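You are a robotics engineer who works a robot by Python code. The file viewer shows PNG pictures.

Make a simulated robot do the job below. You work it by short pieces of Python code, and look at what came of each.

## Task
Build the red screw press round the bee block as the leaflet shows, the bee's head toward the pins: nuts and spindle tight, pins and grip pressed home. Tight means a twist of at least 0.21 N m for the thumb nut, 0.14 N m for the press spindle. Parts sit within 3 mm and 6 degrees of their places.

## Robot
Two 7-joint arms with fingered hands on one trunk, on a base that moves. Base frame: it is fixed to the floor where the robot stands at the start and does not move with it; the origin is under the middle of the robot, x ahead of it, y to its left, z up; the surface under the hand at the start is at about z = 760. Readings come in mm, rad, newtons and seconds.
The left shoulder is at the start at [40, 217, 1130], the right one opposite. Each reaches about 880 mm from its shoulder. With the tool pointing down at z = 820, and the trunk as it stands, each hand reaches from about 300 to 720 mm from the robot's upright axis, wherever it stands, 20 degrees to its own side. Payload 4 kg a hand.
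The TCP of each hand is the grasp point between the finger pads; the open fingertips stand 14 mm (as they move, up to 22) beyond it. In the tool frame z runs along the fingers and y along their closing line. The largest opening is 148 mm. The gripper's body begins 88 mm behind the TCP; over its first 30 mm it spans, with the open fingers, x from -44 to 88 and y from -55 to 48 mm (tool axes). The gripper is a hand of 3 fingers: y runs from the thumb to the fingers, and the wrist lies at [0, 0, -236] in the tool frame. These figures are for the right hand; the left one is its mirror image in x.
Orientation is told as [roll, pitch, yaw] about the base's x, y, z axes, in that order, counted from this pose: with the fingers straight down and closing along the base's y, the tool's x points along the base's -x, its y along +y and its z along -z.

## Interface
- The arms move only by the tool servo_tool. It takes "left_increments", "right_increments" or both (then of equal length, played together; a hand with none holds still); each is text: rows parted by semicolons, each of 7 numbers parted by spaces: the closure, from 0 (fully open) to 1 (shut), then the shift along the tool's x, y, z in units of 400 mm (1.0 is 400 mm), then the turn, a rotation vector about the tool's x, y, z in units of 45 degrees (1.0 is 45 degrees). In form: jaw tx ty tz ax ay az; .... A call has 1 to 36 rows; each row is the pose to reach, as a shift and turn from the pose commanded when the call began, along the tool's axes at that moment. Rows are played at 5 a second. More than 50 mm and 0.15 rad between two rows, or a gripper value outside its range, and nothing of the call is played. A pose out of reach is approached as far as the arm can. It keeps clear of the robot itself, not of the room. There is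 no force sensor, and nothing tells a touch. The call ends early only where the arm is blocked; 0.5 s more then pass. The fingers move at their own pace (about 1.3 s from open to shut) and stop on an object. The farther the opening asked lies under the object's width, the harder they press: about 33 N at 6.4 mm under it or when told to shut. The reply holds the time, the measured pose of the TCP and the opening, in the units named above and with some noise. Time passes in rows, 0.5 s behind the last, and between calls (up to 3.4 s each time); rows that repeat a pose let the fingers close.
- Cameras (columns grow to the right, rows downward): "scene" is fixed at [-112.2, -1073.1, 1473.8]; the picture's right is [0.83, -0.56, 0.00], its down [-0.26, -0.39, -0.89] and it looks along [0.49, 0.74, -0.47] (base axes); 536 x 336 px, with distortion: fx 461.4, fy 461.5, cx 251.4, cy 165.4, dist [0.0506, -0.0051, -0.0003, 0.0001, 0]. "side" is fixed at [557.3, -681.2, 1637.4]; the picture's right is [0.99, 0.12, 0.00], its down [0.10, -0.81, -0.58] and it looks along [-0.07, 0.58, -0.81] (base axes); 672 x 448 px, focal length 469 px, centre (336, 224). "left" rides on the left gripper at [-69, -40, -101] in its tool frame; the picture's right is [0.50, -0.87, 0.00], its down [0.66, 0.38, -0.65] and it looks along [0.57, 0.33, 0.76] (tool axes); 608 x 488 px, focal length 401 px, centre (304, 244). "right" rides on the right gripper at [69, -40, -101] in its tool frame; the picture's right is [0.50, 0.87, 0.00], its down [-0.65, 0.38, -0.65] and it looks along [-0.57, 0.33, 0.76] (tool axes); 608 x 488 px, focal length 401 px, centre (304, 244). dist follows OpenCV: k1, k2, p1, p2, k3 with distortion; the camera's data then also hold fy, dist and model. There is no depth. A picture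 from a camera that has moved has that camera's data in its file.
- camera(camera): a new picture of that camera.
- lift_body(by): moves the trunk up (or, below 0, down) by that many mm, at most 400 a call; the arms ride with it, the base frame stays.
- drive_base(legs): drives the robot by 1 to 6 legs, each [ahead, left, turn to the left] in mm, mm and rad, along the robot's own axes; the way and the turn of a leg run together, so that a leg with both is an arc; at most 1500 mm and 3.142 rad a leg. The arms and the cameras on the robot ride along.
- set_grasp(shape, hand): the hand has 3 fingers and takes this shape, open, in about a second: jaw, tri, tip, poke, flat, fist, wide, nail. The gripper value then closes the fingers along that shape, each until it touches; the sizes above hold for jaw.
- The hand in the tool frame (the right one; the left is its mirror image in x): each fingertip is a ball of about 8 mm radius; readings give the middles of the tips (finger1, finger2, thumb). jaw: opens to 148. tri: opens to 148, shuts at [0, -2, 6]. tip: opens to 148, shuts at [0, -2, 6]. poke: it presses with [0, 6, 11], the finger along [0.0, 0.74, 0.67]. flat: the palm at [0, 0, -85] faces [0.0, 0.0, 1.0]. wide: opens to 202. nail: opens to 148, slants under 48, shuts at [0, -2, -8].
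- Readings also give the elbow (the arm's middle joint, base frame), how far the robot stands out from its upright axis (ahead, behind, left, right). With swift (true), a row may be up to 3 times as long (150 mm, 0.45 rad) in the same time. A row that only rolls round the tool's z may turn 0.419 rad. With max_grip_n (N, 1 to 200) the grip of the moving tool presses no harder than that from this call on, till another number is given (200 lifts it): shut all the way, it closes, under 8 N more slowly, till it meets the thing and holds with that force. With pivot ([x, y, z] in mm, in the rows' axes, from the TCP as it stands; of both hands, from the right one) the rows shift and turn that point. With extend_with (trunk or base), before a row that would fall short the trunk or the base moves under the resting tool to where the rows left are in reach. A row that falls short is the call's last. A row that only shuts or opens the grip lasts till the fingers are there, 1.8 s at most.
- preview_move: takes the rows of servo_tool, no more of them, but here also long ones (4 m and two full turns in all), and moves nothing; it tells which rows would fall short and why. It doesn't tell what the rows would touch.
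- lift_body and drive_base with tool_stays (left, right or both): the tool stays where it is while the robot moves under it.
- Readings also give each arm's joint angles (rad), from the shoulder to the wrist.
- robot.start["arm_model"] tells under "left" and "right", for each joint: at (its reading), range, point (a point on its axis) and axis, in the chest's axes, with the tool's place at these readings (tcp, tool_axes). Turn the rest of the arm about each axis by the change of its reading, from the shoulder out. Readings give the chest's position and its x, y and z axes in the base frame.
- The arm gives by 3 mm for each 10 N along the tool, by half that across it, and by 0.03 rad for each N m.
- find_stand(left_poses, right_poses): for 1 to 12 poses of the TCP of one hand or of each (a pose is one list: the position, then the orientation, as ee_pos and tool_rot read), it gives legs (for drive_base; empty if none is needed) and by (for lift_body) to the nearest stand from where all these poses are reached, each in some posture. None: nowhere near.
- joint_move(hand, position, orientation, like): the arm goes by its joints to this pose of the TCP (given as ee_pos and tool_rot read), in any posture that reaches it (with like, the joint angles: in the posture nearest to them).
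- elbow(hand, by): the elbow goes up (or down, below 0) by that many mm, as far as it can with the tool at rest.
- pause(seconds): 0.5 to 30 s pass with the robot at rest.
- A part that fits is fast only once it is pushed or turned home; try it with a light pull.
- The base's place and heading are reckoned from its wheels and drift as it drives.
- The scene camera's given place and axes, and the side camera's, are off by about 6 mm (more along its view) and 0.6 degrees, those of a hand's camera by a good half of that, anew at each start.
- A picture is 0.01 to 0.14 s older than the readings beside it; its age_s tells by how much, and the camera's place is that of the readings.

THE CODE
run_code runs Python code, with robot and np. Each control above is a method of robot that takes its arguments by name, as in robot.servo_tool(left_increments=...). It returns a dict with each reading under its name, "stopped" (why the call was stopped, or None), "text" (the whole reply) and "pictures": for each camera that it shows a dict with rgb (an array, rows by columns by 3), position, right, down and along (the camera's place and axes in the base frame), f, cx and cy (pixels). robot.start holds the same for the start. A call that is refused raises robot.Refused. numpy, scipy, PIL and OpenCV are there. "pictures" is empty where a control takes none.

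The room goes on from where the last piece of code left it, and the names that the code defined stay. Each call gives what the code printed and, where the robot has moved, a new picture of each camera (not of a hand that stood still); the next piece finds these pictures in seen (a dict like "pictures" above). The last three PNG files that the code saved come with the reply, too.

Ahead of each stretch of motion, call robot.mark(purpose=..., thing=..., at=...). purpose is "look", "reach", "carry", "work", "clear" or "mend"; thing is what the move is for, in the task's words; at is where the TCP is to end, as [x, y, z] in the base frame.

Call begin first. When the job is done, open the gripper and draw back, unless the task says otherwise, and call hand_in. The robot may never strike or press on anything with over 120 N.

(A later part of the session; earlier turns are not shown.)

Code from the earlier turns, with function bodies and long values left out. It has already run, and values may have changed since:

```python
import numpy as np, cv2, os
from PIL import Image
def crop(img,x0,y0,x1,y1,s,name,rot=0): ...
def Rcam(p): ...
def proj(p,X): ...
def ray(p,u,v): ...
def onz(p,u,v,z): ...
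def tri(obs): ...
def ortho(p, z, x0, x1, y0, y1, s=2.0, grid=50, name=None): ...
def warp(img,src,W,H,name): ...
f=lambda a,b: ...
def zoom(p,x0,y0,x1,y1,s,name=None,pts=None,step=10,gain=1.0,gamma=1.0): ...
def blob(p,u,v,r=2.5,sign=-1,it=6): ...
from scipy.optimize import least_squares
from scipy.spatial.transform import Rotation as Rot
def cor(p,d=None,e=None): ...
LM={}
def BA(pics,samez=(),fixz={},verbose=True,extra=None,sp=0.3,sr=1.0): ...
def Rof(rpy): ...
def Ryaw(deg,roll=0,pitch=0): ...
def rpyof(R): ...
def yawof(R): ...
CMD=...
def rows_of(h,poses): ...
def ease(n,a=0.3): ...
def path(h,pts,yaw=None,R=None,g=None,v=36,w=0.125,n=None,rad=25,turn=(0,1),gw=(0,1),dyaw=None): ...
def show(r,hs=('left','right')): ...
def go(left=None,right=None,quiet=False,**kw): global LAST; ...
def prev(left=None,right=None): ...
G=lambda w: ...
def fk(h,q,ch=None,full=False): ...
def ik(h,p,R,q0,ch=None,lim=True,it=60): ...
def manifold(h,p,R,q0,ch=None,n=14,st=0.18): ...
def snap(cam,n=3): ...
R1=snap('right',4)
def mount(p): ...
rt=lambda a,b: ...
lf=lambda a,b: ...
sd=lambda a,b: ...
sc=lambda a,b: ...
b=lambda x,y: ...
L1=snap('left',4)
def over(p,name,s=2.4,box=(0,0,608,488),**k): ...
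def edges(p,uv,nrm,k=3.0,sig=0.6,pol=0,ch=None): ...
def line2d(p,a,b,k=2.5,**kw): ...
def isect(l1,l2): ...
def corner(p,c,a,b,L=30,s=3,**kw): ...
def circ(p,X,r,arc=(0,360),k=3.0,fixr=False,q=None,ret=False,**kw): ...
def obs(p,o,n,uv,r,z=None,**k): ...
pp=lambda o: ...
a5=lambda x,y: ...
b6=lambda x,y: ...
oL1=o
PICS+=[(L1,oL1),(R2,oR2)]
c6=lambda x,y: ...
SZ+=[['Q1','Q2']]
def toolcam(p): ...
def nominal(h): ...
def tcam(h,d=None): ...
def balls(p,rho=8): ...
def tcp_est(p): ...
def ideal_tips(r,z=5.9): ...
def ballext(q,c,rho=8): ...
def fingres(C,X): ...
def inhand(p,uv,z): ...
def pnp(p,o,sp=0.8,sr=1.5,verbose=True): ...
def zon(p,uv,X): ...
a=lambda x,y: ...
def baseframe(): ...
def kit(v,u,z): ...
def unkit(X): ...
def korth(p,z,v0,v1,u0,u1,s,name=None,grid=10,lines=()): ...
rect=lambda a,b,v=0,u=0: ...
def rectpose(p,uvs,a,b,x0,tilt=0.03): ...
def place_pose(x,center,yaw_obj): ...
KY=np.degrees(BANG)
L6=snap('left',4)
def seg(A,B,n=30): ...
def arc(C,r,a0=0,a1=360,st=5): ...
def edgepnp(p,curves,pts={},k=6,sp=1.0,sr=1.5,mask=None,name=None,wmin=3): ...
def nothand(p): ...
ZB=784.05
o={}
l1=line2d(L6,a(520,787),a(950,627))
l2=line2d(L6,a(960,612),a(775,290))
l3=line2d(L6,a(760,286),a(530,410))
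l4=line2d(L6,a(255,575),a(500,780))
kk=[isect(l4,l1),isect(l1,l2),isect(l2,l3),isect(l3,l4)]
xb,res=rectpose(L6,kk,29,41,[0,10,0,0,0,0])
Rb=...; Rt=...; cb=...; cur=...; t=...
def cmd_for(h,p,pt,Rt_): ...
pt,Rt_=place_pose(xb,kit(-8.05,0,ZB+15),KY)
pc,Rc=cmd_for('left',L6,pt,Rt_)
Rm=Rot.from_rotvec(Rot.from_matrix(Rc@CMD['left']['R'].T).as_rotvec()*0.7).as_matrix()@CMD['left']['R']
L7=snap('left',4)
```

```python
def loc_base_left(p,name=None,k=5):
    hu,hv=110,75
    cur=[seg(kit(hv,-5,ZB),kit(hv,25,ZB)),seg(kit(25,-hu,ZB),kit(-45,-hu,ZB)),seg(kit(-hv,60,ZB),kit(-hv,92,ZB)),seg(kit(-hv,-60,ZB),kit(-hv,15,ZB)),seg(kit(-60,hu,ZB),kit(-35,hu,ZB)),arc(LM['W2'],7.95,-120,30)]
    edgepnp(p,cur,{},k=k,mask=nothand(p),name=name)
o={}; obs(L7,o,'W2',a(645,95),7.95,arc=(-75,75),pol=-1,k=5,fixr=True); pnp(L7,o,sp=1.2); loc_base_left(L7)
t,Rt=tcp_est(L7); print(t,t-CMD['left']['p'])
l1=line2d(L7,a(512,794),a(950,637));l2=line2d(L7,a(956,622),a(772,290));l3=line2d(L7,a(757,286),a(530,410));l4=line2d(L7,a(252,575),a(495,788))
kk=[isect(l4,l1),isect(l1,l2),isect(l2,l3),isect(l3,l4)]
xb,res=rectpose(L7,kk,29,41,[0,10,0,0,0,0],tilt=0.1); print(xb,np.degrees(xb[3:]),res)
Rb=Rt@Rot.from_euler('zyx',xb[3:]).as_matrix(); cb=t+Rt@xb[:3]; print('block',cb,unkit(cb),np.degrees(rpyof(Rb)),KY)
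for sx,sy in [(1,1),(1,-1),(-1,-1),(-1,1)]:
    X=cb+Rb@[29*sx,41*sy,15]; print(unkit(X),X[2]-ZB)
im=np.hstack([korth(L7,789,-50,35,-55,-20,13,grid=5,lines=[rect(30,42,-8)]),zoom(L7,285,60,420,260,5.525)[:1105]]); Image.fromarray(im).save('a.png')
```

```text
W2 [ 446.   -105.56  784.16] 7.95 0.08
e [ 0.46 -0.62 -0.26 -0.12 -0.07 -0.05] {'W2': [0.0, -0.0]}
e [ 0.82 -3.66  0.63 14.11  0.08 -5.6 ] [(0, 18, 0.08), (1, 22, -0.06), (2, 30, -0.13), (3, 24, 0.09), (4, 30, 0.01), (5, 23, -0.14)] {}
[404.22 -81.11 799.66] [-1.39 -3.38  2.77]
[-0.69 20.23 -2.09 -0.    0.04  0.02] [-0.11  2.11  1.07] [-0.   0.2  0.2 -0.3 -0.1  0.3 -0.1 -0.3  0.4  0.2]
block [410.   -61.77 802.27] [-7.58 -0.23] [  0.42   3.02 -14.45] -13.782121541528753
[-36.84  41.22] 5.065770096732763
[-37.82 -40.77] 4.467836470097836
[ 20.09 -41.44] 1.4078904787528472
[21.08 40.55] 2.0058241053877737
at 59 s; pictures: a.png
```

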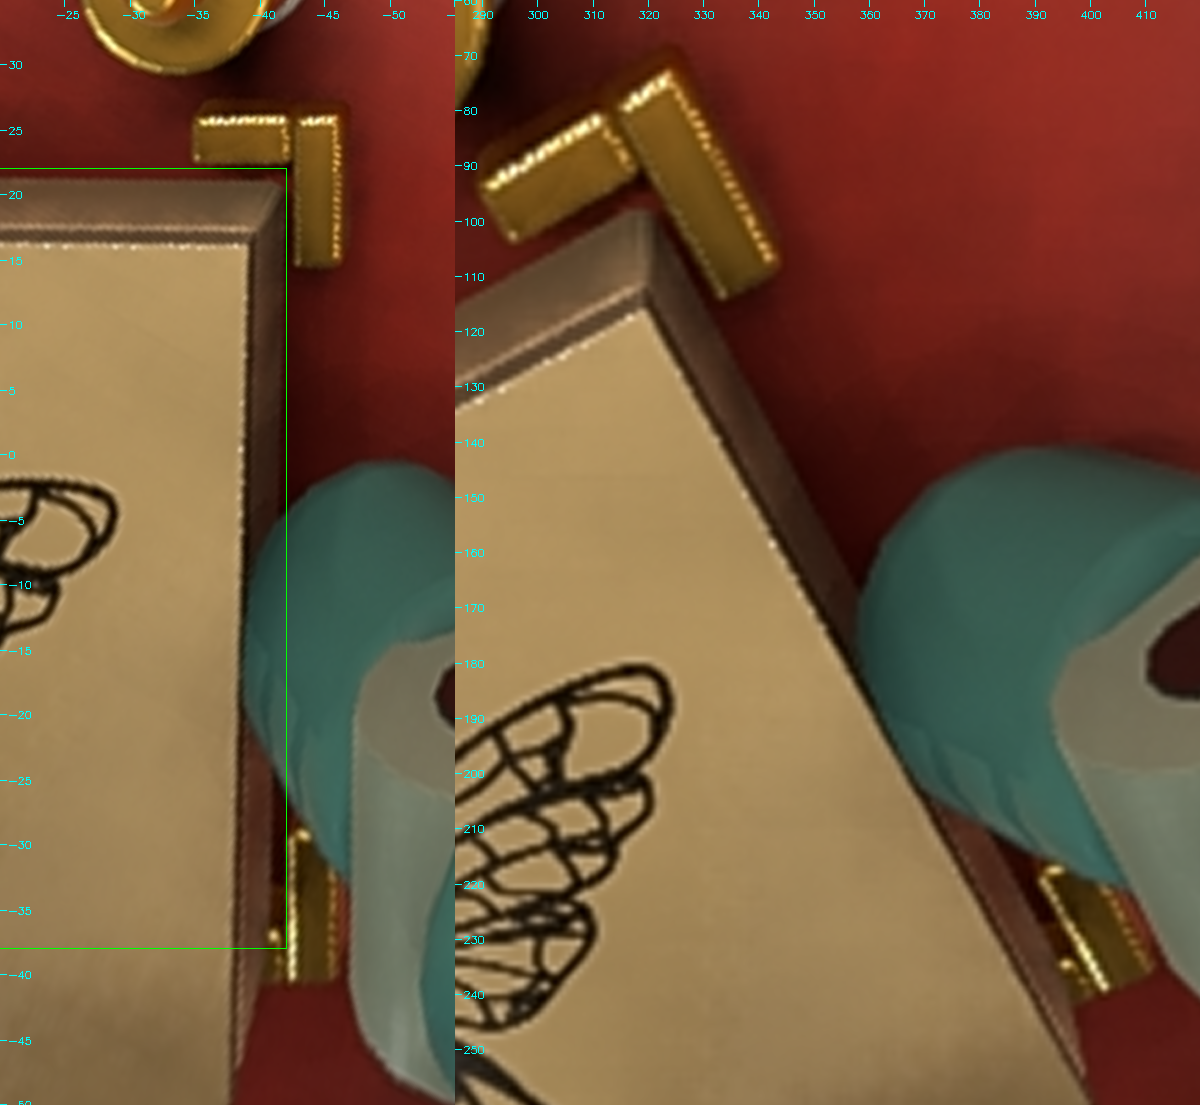

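```python
p0=CMD['left']['p'].copy(); Rl=CMD['left']['R']; d=kit(1.4,-0.1,0)-kit(0,0,0)
Rl2=Rot.from_euler('z',0.3,degrees=True).as_matrix()@Rl
robot.mark(purpose='mend',thing='bee block',at=(p0+d).tolist())
r=go(left=[(p0+[0,0,4],Rl,1.0),(p0+d+[0,0,5],Rl2,1.0),(p0+d+[0,0,4],Rl2,1.0),(p0+d+[0,0,2],Rl2,1.0),(p0+d,Rl2,1.0)])
L8=snap('left',4); zoom(L8,0,0,608,488,2.4,'b.png',step=20);
```

```text
left pos [405.9 -79.2 798.3] err [-1.05 -1.04  1.4 ] yaw -13.8 rot err mrad [1.3  2.08 2.01] width 55.3 tips [[-34.0, 18.1, 5.3], [34.7, 17.3, 4.8], [-0.4, -27.0, 3.6]] q [1.51, 0.007, -1.806, 1.693, -2.162, 1.628, -0.593]
at 61 s; pictures: scene, side, b.png
```

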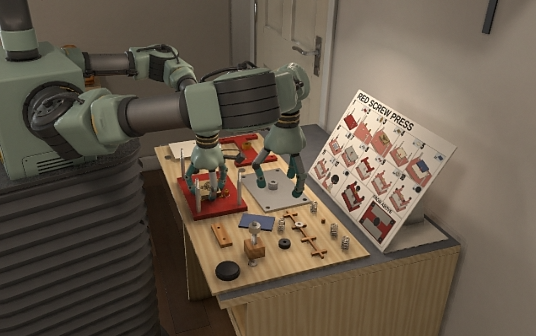

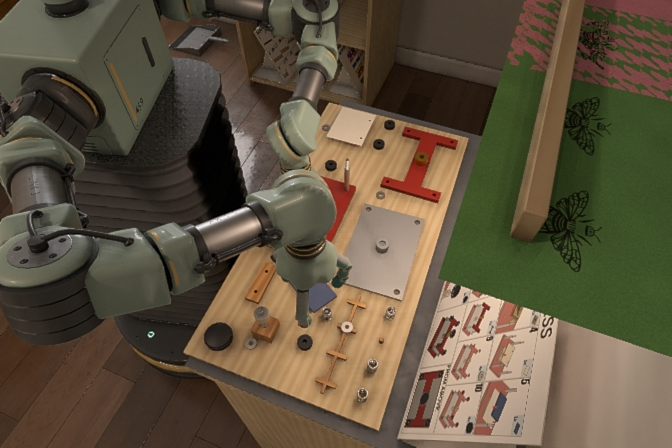

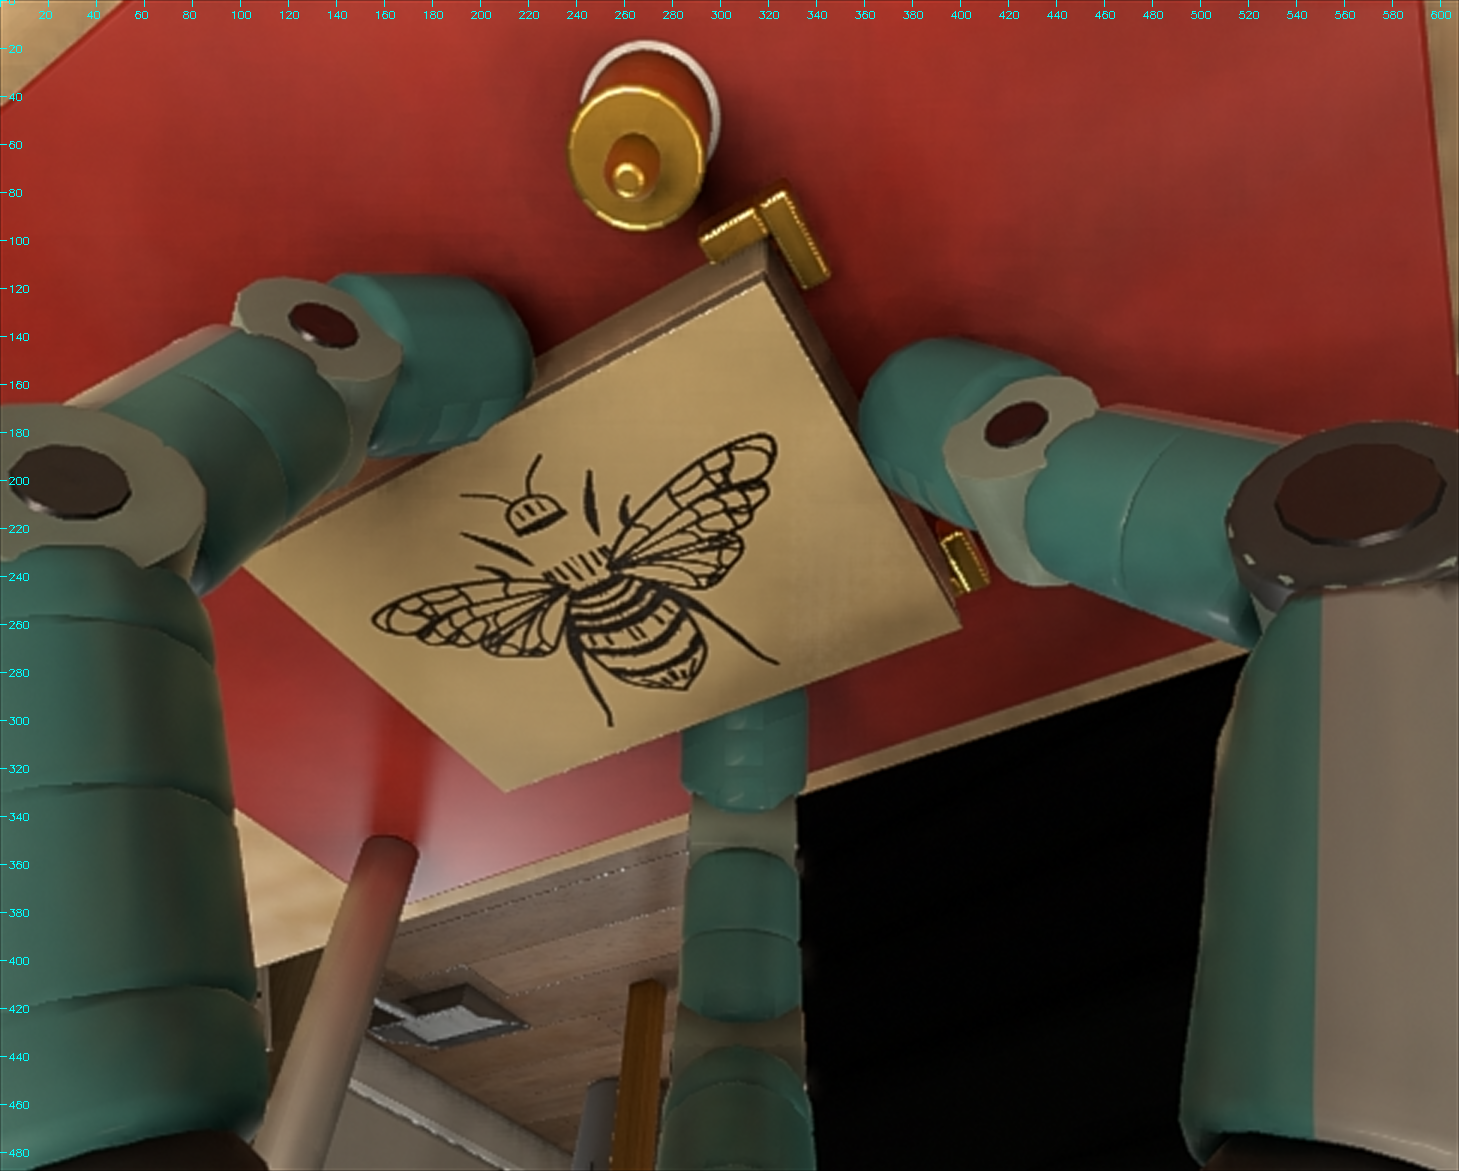

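```python
def edgepnp(p,curves,pts={},k=6,sp=1.0,sr=1.3,mask=None,name=None,wmin=3,se=0.35,quiet=False):
    e=p.get('e',np.zeros(6)).copy(); X=np.vstack([c[0] for c in curves]); T=np.vstack([c[1] for c in curves]); gi=np.concatenate([[i]*len(c[0]) for i,c in enumerate(curves)])
    ns=list(pts); PX=np.array([LM[n] for n in ns]).reshape(-1,3); PU=np.array([pts[n][:2] for n in ns]).reshape(-1,2)
    for it,kk_ in enumerate((k,k*0.7,2.5,2.0)):
        q=cor(p,e=e); uv=proj(q,X); t=proj(q,X+T*0.01)-uv; t/=np.linalg.norm(t,axis=1)[:,None]; N=np.c_[t[:,1],-t[:,0]]
        E,w=edges(p,uv,N,kk_); m=(w>wmin)&((X-q['position'])@q['along']>10)
        if mask is not None: m&=mask(uv)
        cnt=np.bincount(gi[m],minlength=len(curves))[gi[m]]; W=np.sqrt(np.minimum(1,2.5/cnt))/se
        for j in range(4):
            r0=((proj(cor(p,e=e),X[m])-E[m])*N[m]).sum(1); rw=1/np.sqrt(1+(r0/(2.0 if it==0 else 0.8))**2)
            f=lambda e:np.r_[((proj(cor(p,e=e),X[m])-E[m])*N[m]).sum(1)*W*rw,((proj(cor(p,e=e),PX)-PU)/0.3).ravel(),e/np.array([sp]*3+[sr]*3)]
            e=least_squares(f,e).x
    p['e']=e; res=((proj(cor(p),X)-E)*N).sum(1)
    if not quiet: print('e',e,[(i,int((m&(gi==i)).sum()),round(float(np.median(res[m&(gi==i)])),2)) for i in range(len(curves)) if (m&(gi==i)).any()],{n:np.round(a,1).tolist() for n,a in zip(ns,proj(cor(p),PX)-PU)})
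    if name: zoom(p,0,0,608,488,2.4,name,proj(cor(p),X[m]),step=20)
for P_,c_ in ((L6,(658,78)),(L8,(651,110))):
    P_.pop('e',None); o={}; obs(P_,o,'W2',a(*c_),7.95,arc=(-75,75),pol=-1,k=5,fixr=True); pnp(P_,o,sp=1.2); loc_base_left(P_)
t,Rt=tcp_est(L8); print(t,t-CMD['left']['p'])
l1=line2d(L8,a(512,789),a(950,632));l2=line2d(L8,a(955,620),a(770,292));l3=line2d(L8,a(755,288),a(530,412));l4=line2d(L8,a(252,575),a(497,784))
kk=[isect(l4,l1),isect(l1,l2),isect(l2,l3),isect(l3,l4)]
xb,res=rectpose(L8,kk,29,41,[0,10,0,0,0,0],tilt=0.1); Rb=Rt@Rot.from_euler('zyx',xb[3:]).as_matrix(); cb=t+Rt@xb[:3]; print('block',cb,unkit(cb),np.degrees(rpyof(Rb)),res)
print([(unkit(X),) for X in [onz(cor(L8),*u,ZB+15) for u in kk]])
SD3=snap('side',4); ortho(cor(SD3),783,380,780,0,340,3,name='a.png')
print({n:LM[n] for n in ['C1','C2','CN1','CN2','CF2']})
```

```text
W2 [ 445.97 -104.88  784.16] 7.95 0.07
e [ 0.91 -1.05 -0.43 -0.21 -0.15 -0.09] {'W2': [0.0, -0.0]}
e [ 0.89 -1.06 -0.36  0.51 -0.09 -0.93] [(0, 13, 0.23), (1, 22, -0.07), (2, 30, -0.37), (3, 23, 0.26), (4, 30, 0.14), (5, 30, -0.49)] {}
W2 [ 445.25 -103.45  784.16] 7.95 0.08
e [ 1.37 -2.47 -0.76 -0.35 -0.19 -0.12] {'W2': [0.0, -0.0]}
e [ 1.36 -2.72 -0.53  0.7  -0.84  0.29] [(0, 18, 0.13), (1, 20, -0.13), (2, 30, 0.5), (3, 24, 0.25), (4, 30, -0.0), (5, 30, -0.5)] {}
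[404.91 -80.94 798.1 ] [-2.04 -2.78  1.2 ]
block [410.16 -61.21 799.93] [-7.57  0.34] [ -0.29   0.66 -13.42] [ 0.2  0.3  0.1 -0.3 -0.1  0.3 -0.2 -0.4  0.2  0.3]
[(array([-37.74,  42.17]),), (array([-37.75, -40.51]),), (array([ 21.43, -40.33]),), (array([20.97, 41.91]),)]
{'C1': array([529.65, 254.62, 783.62]), 'C2': array([512.79, 186.39, 783.66]), 'CN1': array([451.53, 298.83, 783.66]), 'CN2': array([423.64, 182.29, 783.54]), 'CF2': array([515.99, 159.74, 783.62])}
at 61 s; pictures: a.png
```

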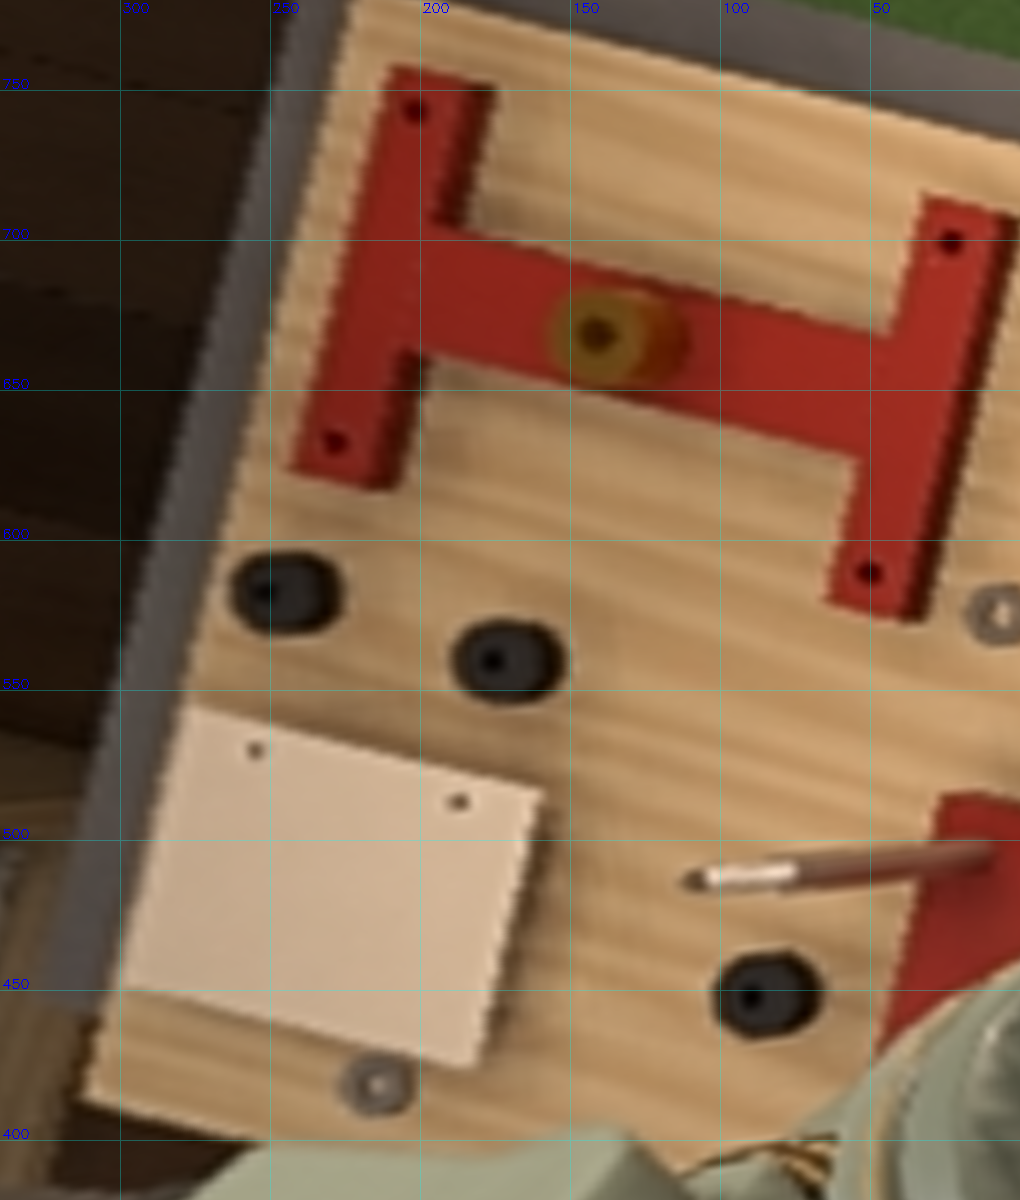

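```python
p0=CMD['left']['p'].copy(); Rl=CMD['left']['R']
robot.mark(purpose='clear',thing='bee block',at=[p0[0],p0[1],900])
r=go(left=[(p0+[0,0,0.7],Rl,G(80))],quiet=True)
tg=np.array([484.4,227.4,786.9])
robot.mark(purpose='reach',thing='card',at=tg.tolist())
pl=path('left',[[p0[0],p0[1],925],[tg[0],tg[1],925],tg],R=Ryaw(-13.4),g=G(130),gw=(0.25,0.6),rad=50,v=38)
print(len(pl)); r=go(left=pl)
L9=snap('left',4); over(L9,'b.png')
SD4=snap('side',4); zoom(SD4,250,150,370,270,9,'a.png');
```

```text
19
left pos [483.2 226.9 788.1] err [-1.2 -0.5  1.2] yaw -13.4 rot err mrad [ 3.89 -0.93 -0.13] width 128.0 tips [[-62.7, 36.7, 5.6], [64.4, 36.4, 5.9], [0.0, -73.6, 5.3]] q [1.552, 0.747, -1.883, 1.808, -2.105, 1.494, -1.161]
at 67 s; pictures: scene, left, side, b.png, a.png
```

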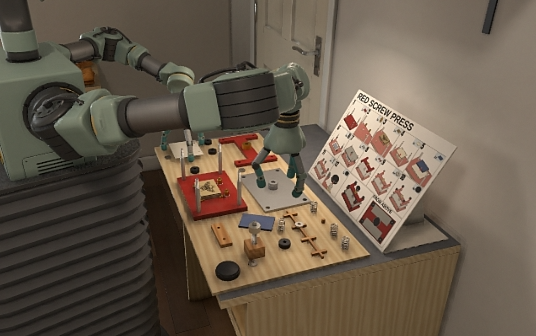

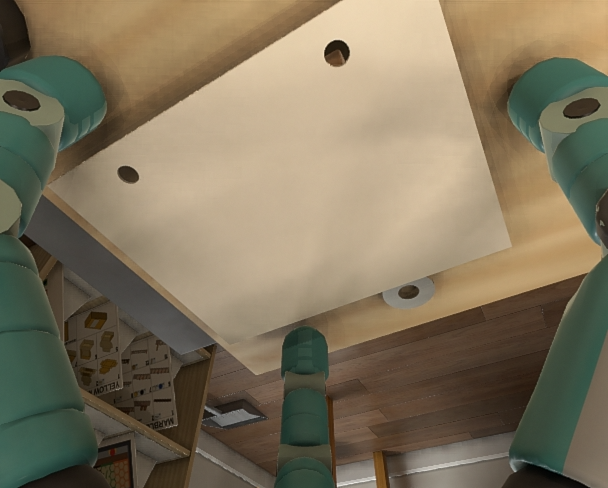

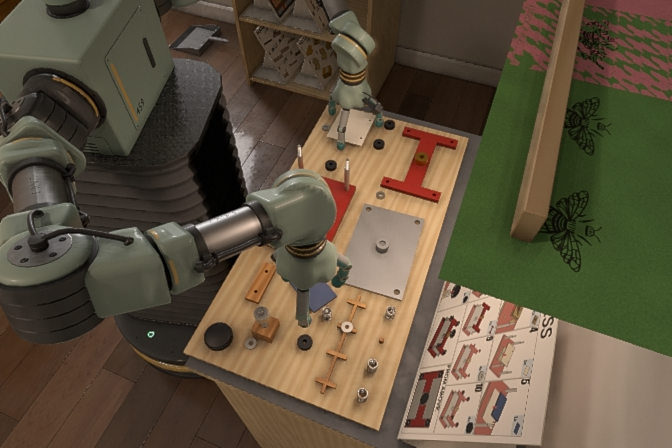

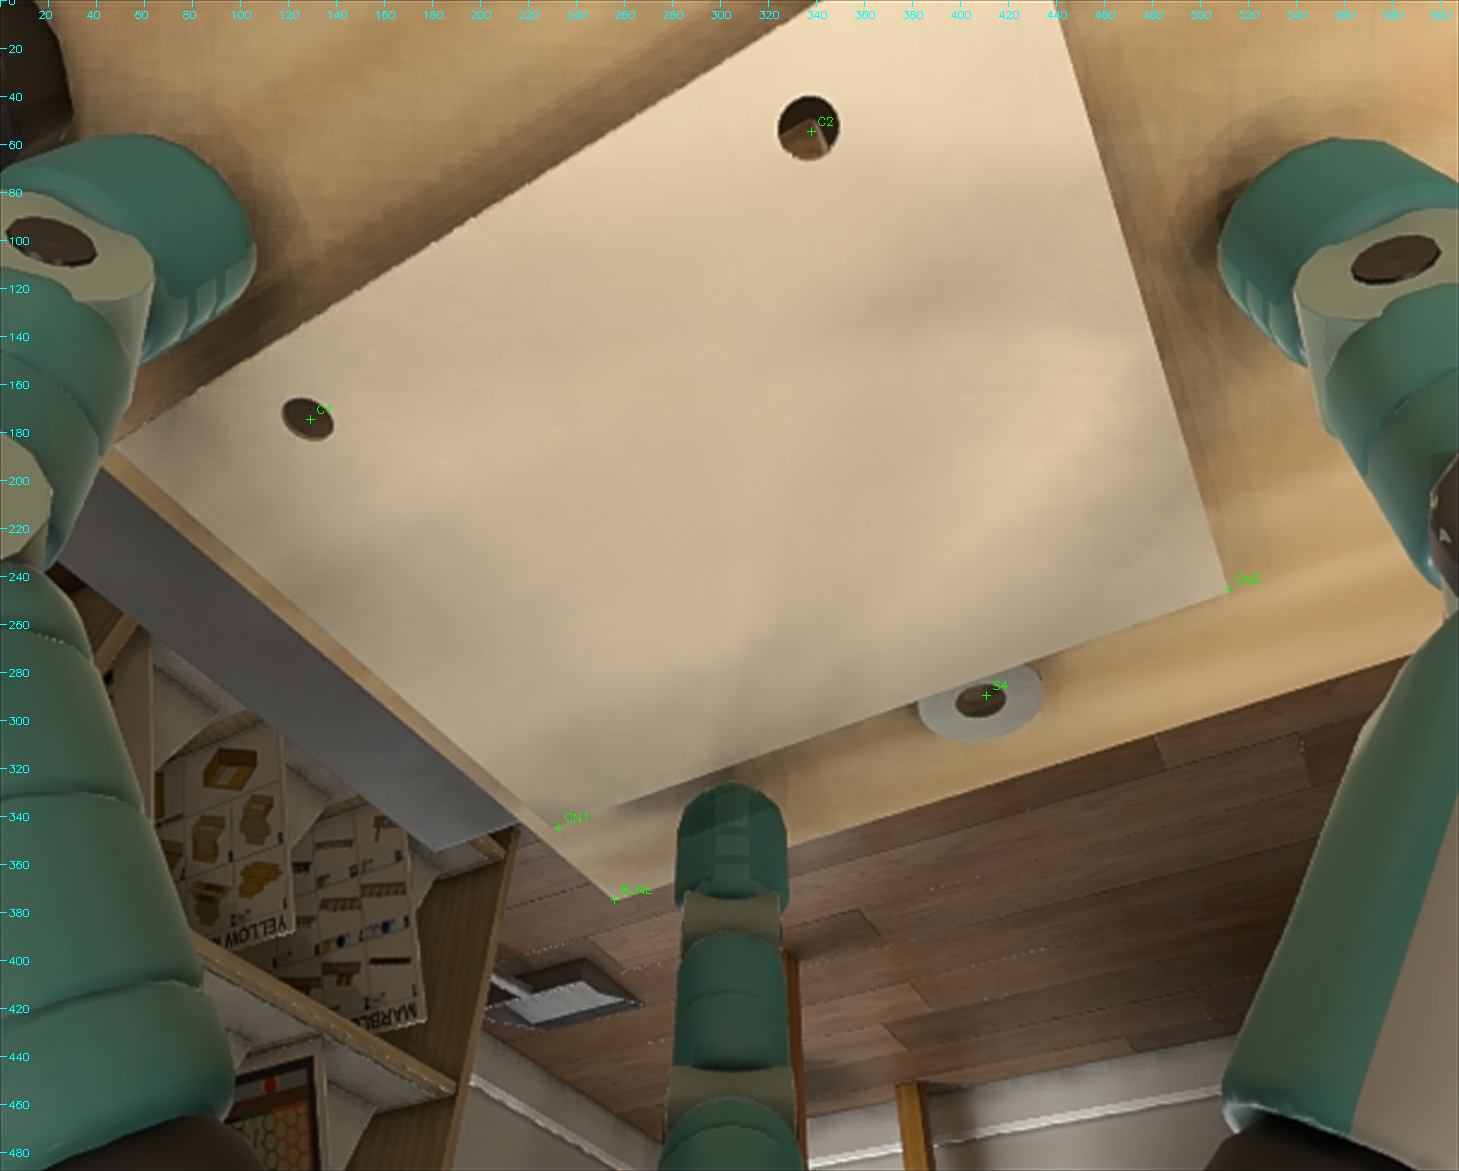

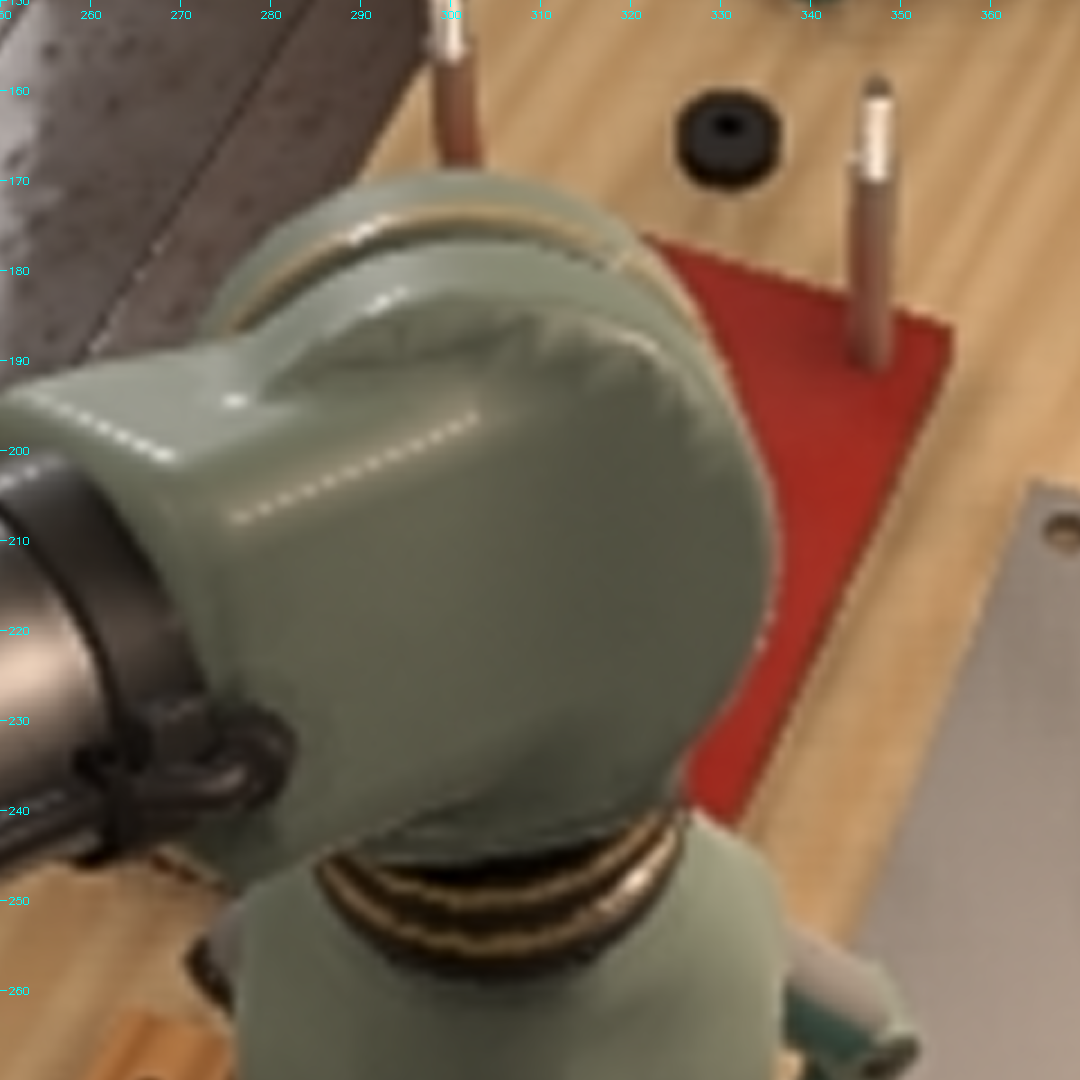

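```python
o={}; obs(L9,o,'C2',a(808,128),3); obs(L9,o,'C1',a(308,419),3); obs(L9,o,'S4',a(981,700),11,arc=(80,280),fixr=False)
o['CN2']=corner(L9,a(1229,592),a(1057,0),a(800,738),L=60); o['B_NL']=corner(L9,a(615,901),a(520,828),a(670,885),L=20)
PICS.append((L9,o)); oL9=o
# drop two poor picks
oL1['K2']=(*oL1['K2'][:2],1.5); oL1['S4']=(*oL1['S4'][:2],1.5)
names=BA(PICS,SZ,sp=0.9,sr=1.3,extra=fingres)
t,Rt=tcp_est(L9); print('tcp',t,t-CMD['left']['p']); print({n:Rt.T@(LM[n]-t) for n in ['C1','C2','CN1','CN2','CF2']})
BC,BANG,P,Q=baseframe(); KY=np.degrees(BANG); ZB=Q.mean(0)[2]; print(BC,KY,ZB,P.mean(0),unkit(LM['W1']),unkit(LM['W2']),np.linalg.norm(LM['C1']-LM['C2']))
SC4=snap('scene',4); zoom(SC4,170,155,255,225,13,'a.png');
```

```text
C2 [513.15 186.47 783.66] 3.11 0.08
C1 [529.88 254.94 783.62] 3.13 0.07
S4 [415.7  227.52 772.36] 11.07 0.07
scene [-2.2  -0.27 -2.72  5.61  2.07  5.27] +- [2.4  2.26 2.68 1.63 1.76 2.03]
side [-0.41  3.03 -2.04  5.    1.51  0.04] +- [2.27 2.19 1.76 2.04 2.17 1.73]
left [-0.66  0.98  0.65  2.92 -0.12  6.37] +- [0.3  0.66 0.72 1.45 1.55 1.46]
right [ 2.27 -2.4   2.47 -2.46 -0.96 -1.32] +- [0.22 0.48 0.52 1.28 1.33 1.3 ]
0 scene 33 rms 0.18  []
1 side 41 rms 0.24  []
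2 right 35 rms 0.35 [ 0.45  0.41  0.37 -0.74  0.33  0.05] []
3 left 11 rms 0.33 [ 0.32  0.05 -2.   -0.5  -0.22  0.73] []
4 right 24 rms 0.33 [-0.05 -0.38  0.24 -0.8  -0.58  0.04] []
5 left 32 rms 0.38 [ 0.6  -0.36 -0.25  0.33 -0.21 -0.37] []
6 right 7 rms 0.22 [ 0.05 -1.38  0.32  0.98  0.4  -0.12] []
7 right 1 rms 0.02 [ 0.15 -0.34 -0.16 -0.08 -0.04  0.  ] []
8 right 6 rms 0.43 [-0.16  0.83  0.86  0.05 -0.35  0.33] []
9 right 1 rms 0.04 [-0.15 -0.81 -0.04 -0.2   0.04 -0.  ] []
10 right 2 rms 0.07 [-1.59  0.86  0.1   0.3   0.43 -0.15] []
11 left 10 rms 0.17 [ 0.59  0.87  0.23  0.66 -0.19 -0.15] []
12 right 3 rms 0.27 [-0.26  0.2  -0.84  0.24 -0.   -0.09] []
13 left 5 rms 0.18 [ 0.34 -0.23  0.36 -0.2   0.06  0.25] []
tcp [481.92 225.43 787.29] [-2.48 -1.97  0.39]
{'C1': array([-39.7 ,  39.11,   3.84]), 'C2': array([-39.34, -30.92,   3.52]), 'CN1': array([46.56, 64.35,  3.84]), 'CN2': array([ 46.53, -55.49,   3.45]), 'CF2': array([-48.54, -56.01,   3.45])}
[417.47 -63.36] -13.795441562844227 784.0637548376457 [417.48 -63.51 886.89] [38.18 35.27] [ 38.16 -34.95] 70.03817714575202
at 67 s; pictures: a.png
```

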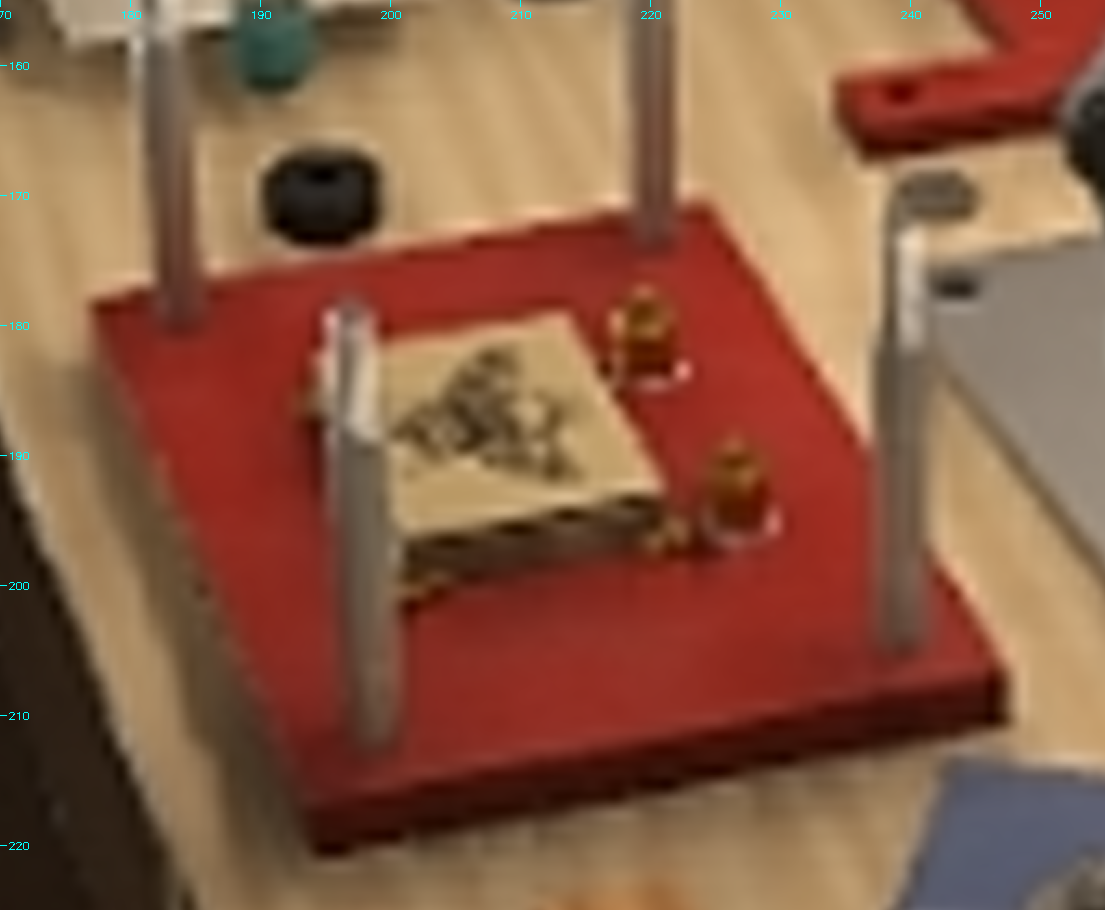

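```python
tg=CMD['left']['p']+kit(1,0,0.3)-kit(0,0,0); Rl=CMD['left']['R']
robot.mark(purpose='reach',thing='card',at=tg.tolist())
r=go(left=[(tg,Rl,G(122)),(tg,Rl,1.0)],max_grip_n=6)
L10=snap('left',4); zoom(L10,0,0,608,488,2.4,'b.png',balls(L10),step=20);
```

```text
left pos [484.5 226.4 788.3] err [-0.87 -0.76  1.1 ] yaw -13.5 rot err mrad [ 3.89 -0.93 -2.13] width 91.4 tips [[-44.2, 24.3, 6.4], [44.9, 25.0, 5.4], [0.3, -55.0, 5.9]] q [1.553, 0.745, -1.883, 1.805, -2.103, 1.496, -1.162]
at 69 s; pictures: scene, left, side, b.png
```

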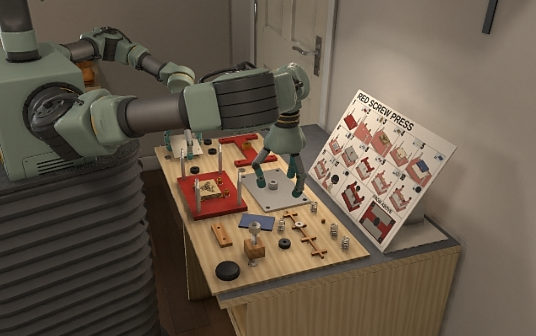

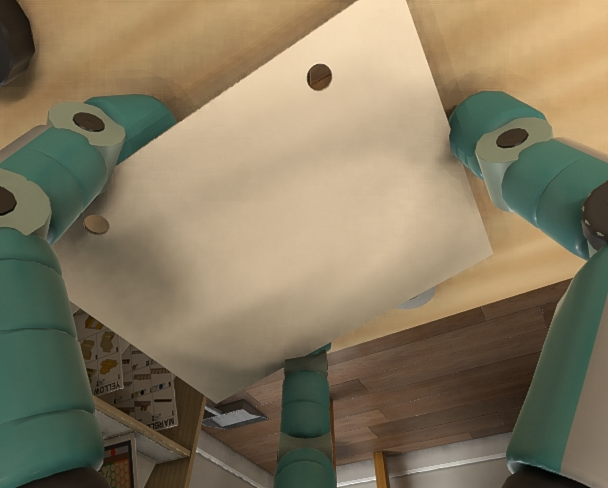

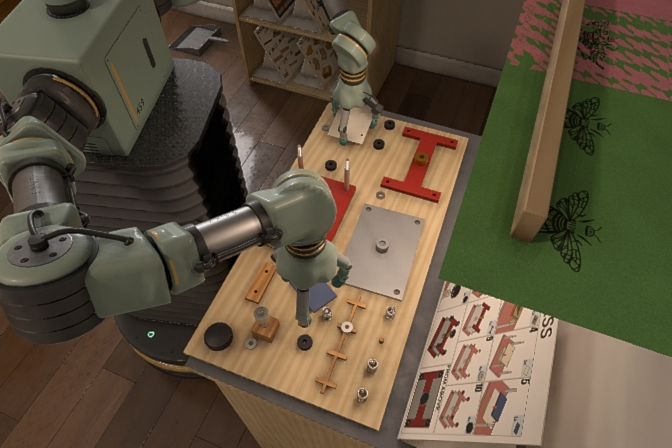

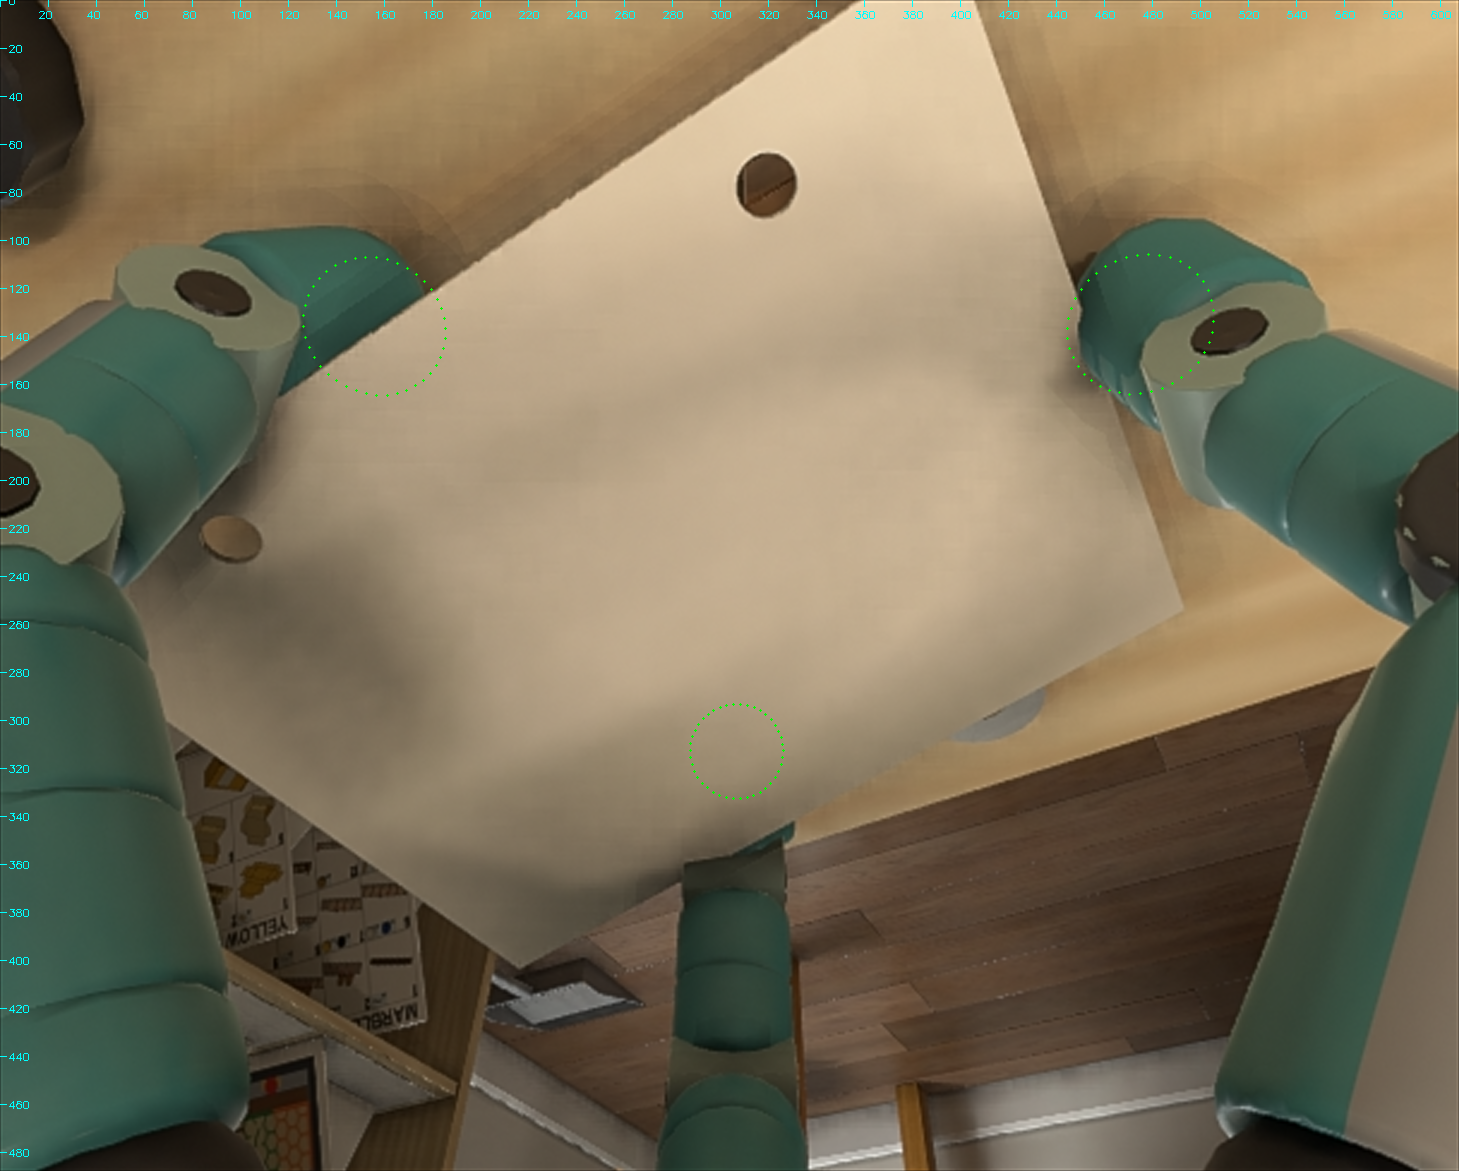

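```python
CARD={'C1':[-38.5,35,0],'C2':[-38.5,-35,0],'CN1':[47.5,60,0],'CN2':[47.5,-60,0],'CF2':[-47.5,-60,0],'CF1':[-47.5,60,0]}
def objpose(p,M,ob,x0,tilt=1.0):
    t=tcam(p['cam']); ns=list(ob); A=np.array([M[n] for n in ns],float); U=np.array([ob[n][:2] for n in ns])
    f=lambda x:np.r_[(proj(t,Rot.from_euler('zyx',x[3:]).apply(A)+x[:3])-U).ravel()/0.3,x[4:]/tilt]
    s=least_squares(f,np.array(x0,float)); return s.x,np.round(s.fun*0.3,2)
ob={'C2':a(767,185),'C1':a(231,539),'CN2':a(1185,608),'CN1':a(520,967)}
x,res=objpose(L10,CARD,ob,[0,5,0,0,0,0]); print(x[:3],np.degrees(x[3:]),res)
Rb=Rot.from_euler('zyx',x[3:]); print({n:Rb.apply(v)+x[:3] for n,v in CARD.items()})
x9,res=objpose(L9,CARD,{n:oL9[n] for n in ['C1','C2','CN2']}|{'CN1':a(557,826)},[0,5,0,0,0,0]); print(x9[:3],np.degrees(x9[3:]),res)
SC5=snap('scene',4); SD5=snap('side',4)
Image.fromarray(np.hstack([zoom(SC5,155,115,215,170,13),zoom(SD5,315,90,390,155,11)])).save('a.png')
zoom(L1,380,330,470,480,8,'b.png')
zoom(R1,60,355,190,445,10,'c.png',gamma=0.6);
```

```text
[ 0.26  9.06 -8.64] [  0.25  -0.33 -12.53] [ 0.05 -0.22 -0.13  0.03 -0.28  0.33  0.42 -0.05 -0.   -0.07]
{'C1': array([-38.39,  43.01, -16.42]), 'C2': array([-38.08, -25.32,  -1.23]), 'CN1': array([ 47.5 ,  67.89, -21.44]), 'CN2': array([ 48.03, -49.25,   4.6 ]), 'CF2': array([-46.97, -49.78,   4.16]), 'CF1': array([-47.5 ,  67.36, -21.88])}
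[-1.02  4.22  3.83] [ 0.19 -0.3   0.41] [ 0.27  0.08 -0.12  0.14  0.36 -0.25 -0.63 -0.06 -0.    0.  ]
at 69 s; pictures: a.png, b.png, c.png
```

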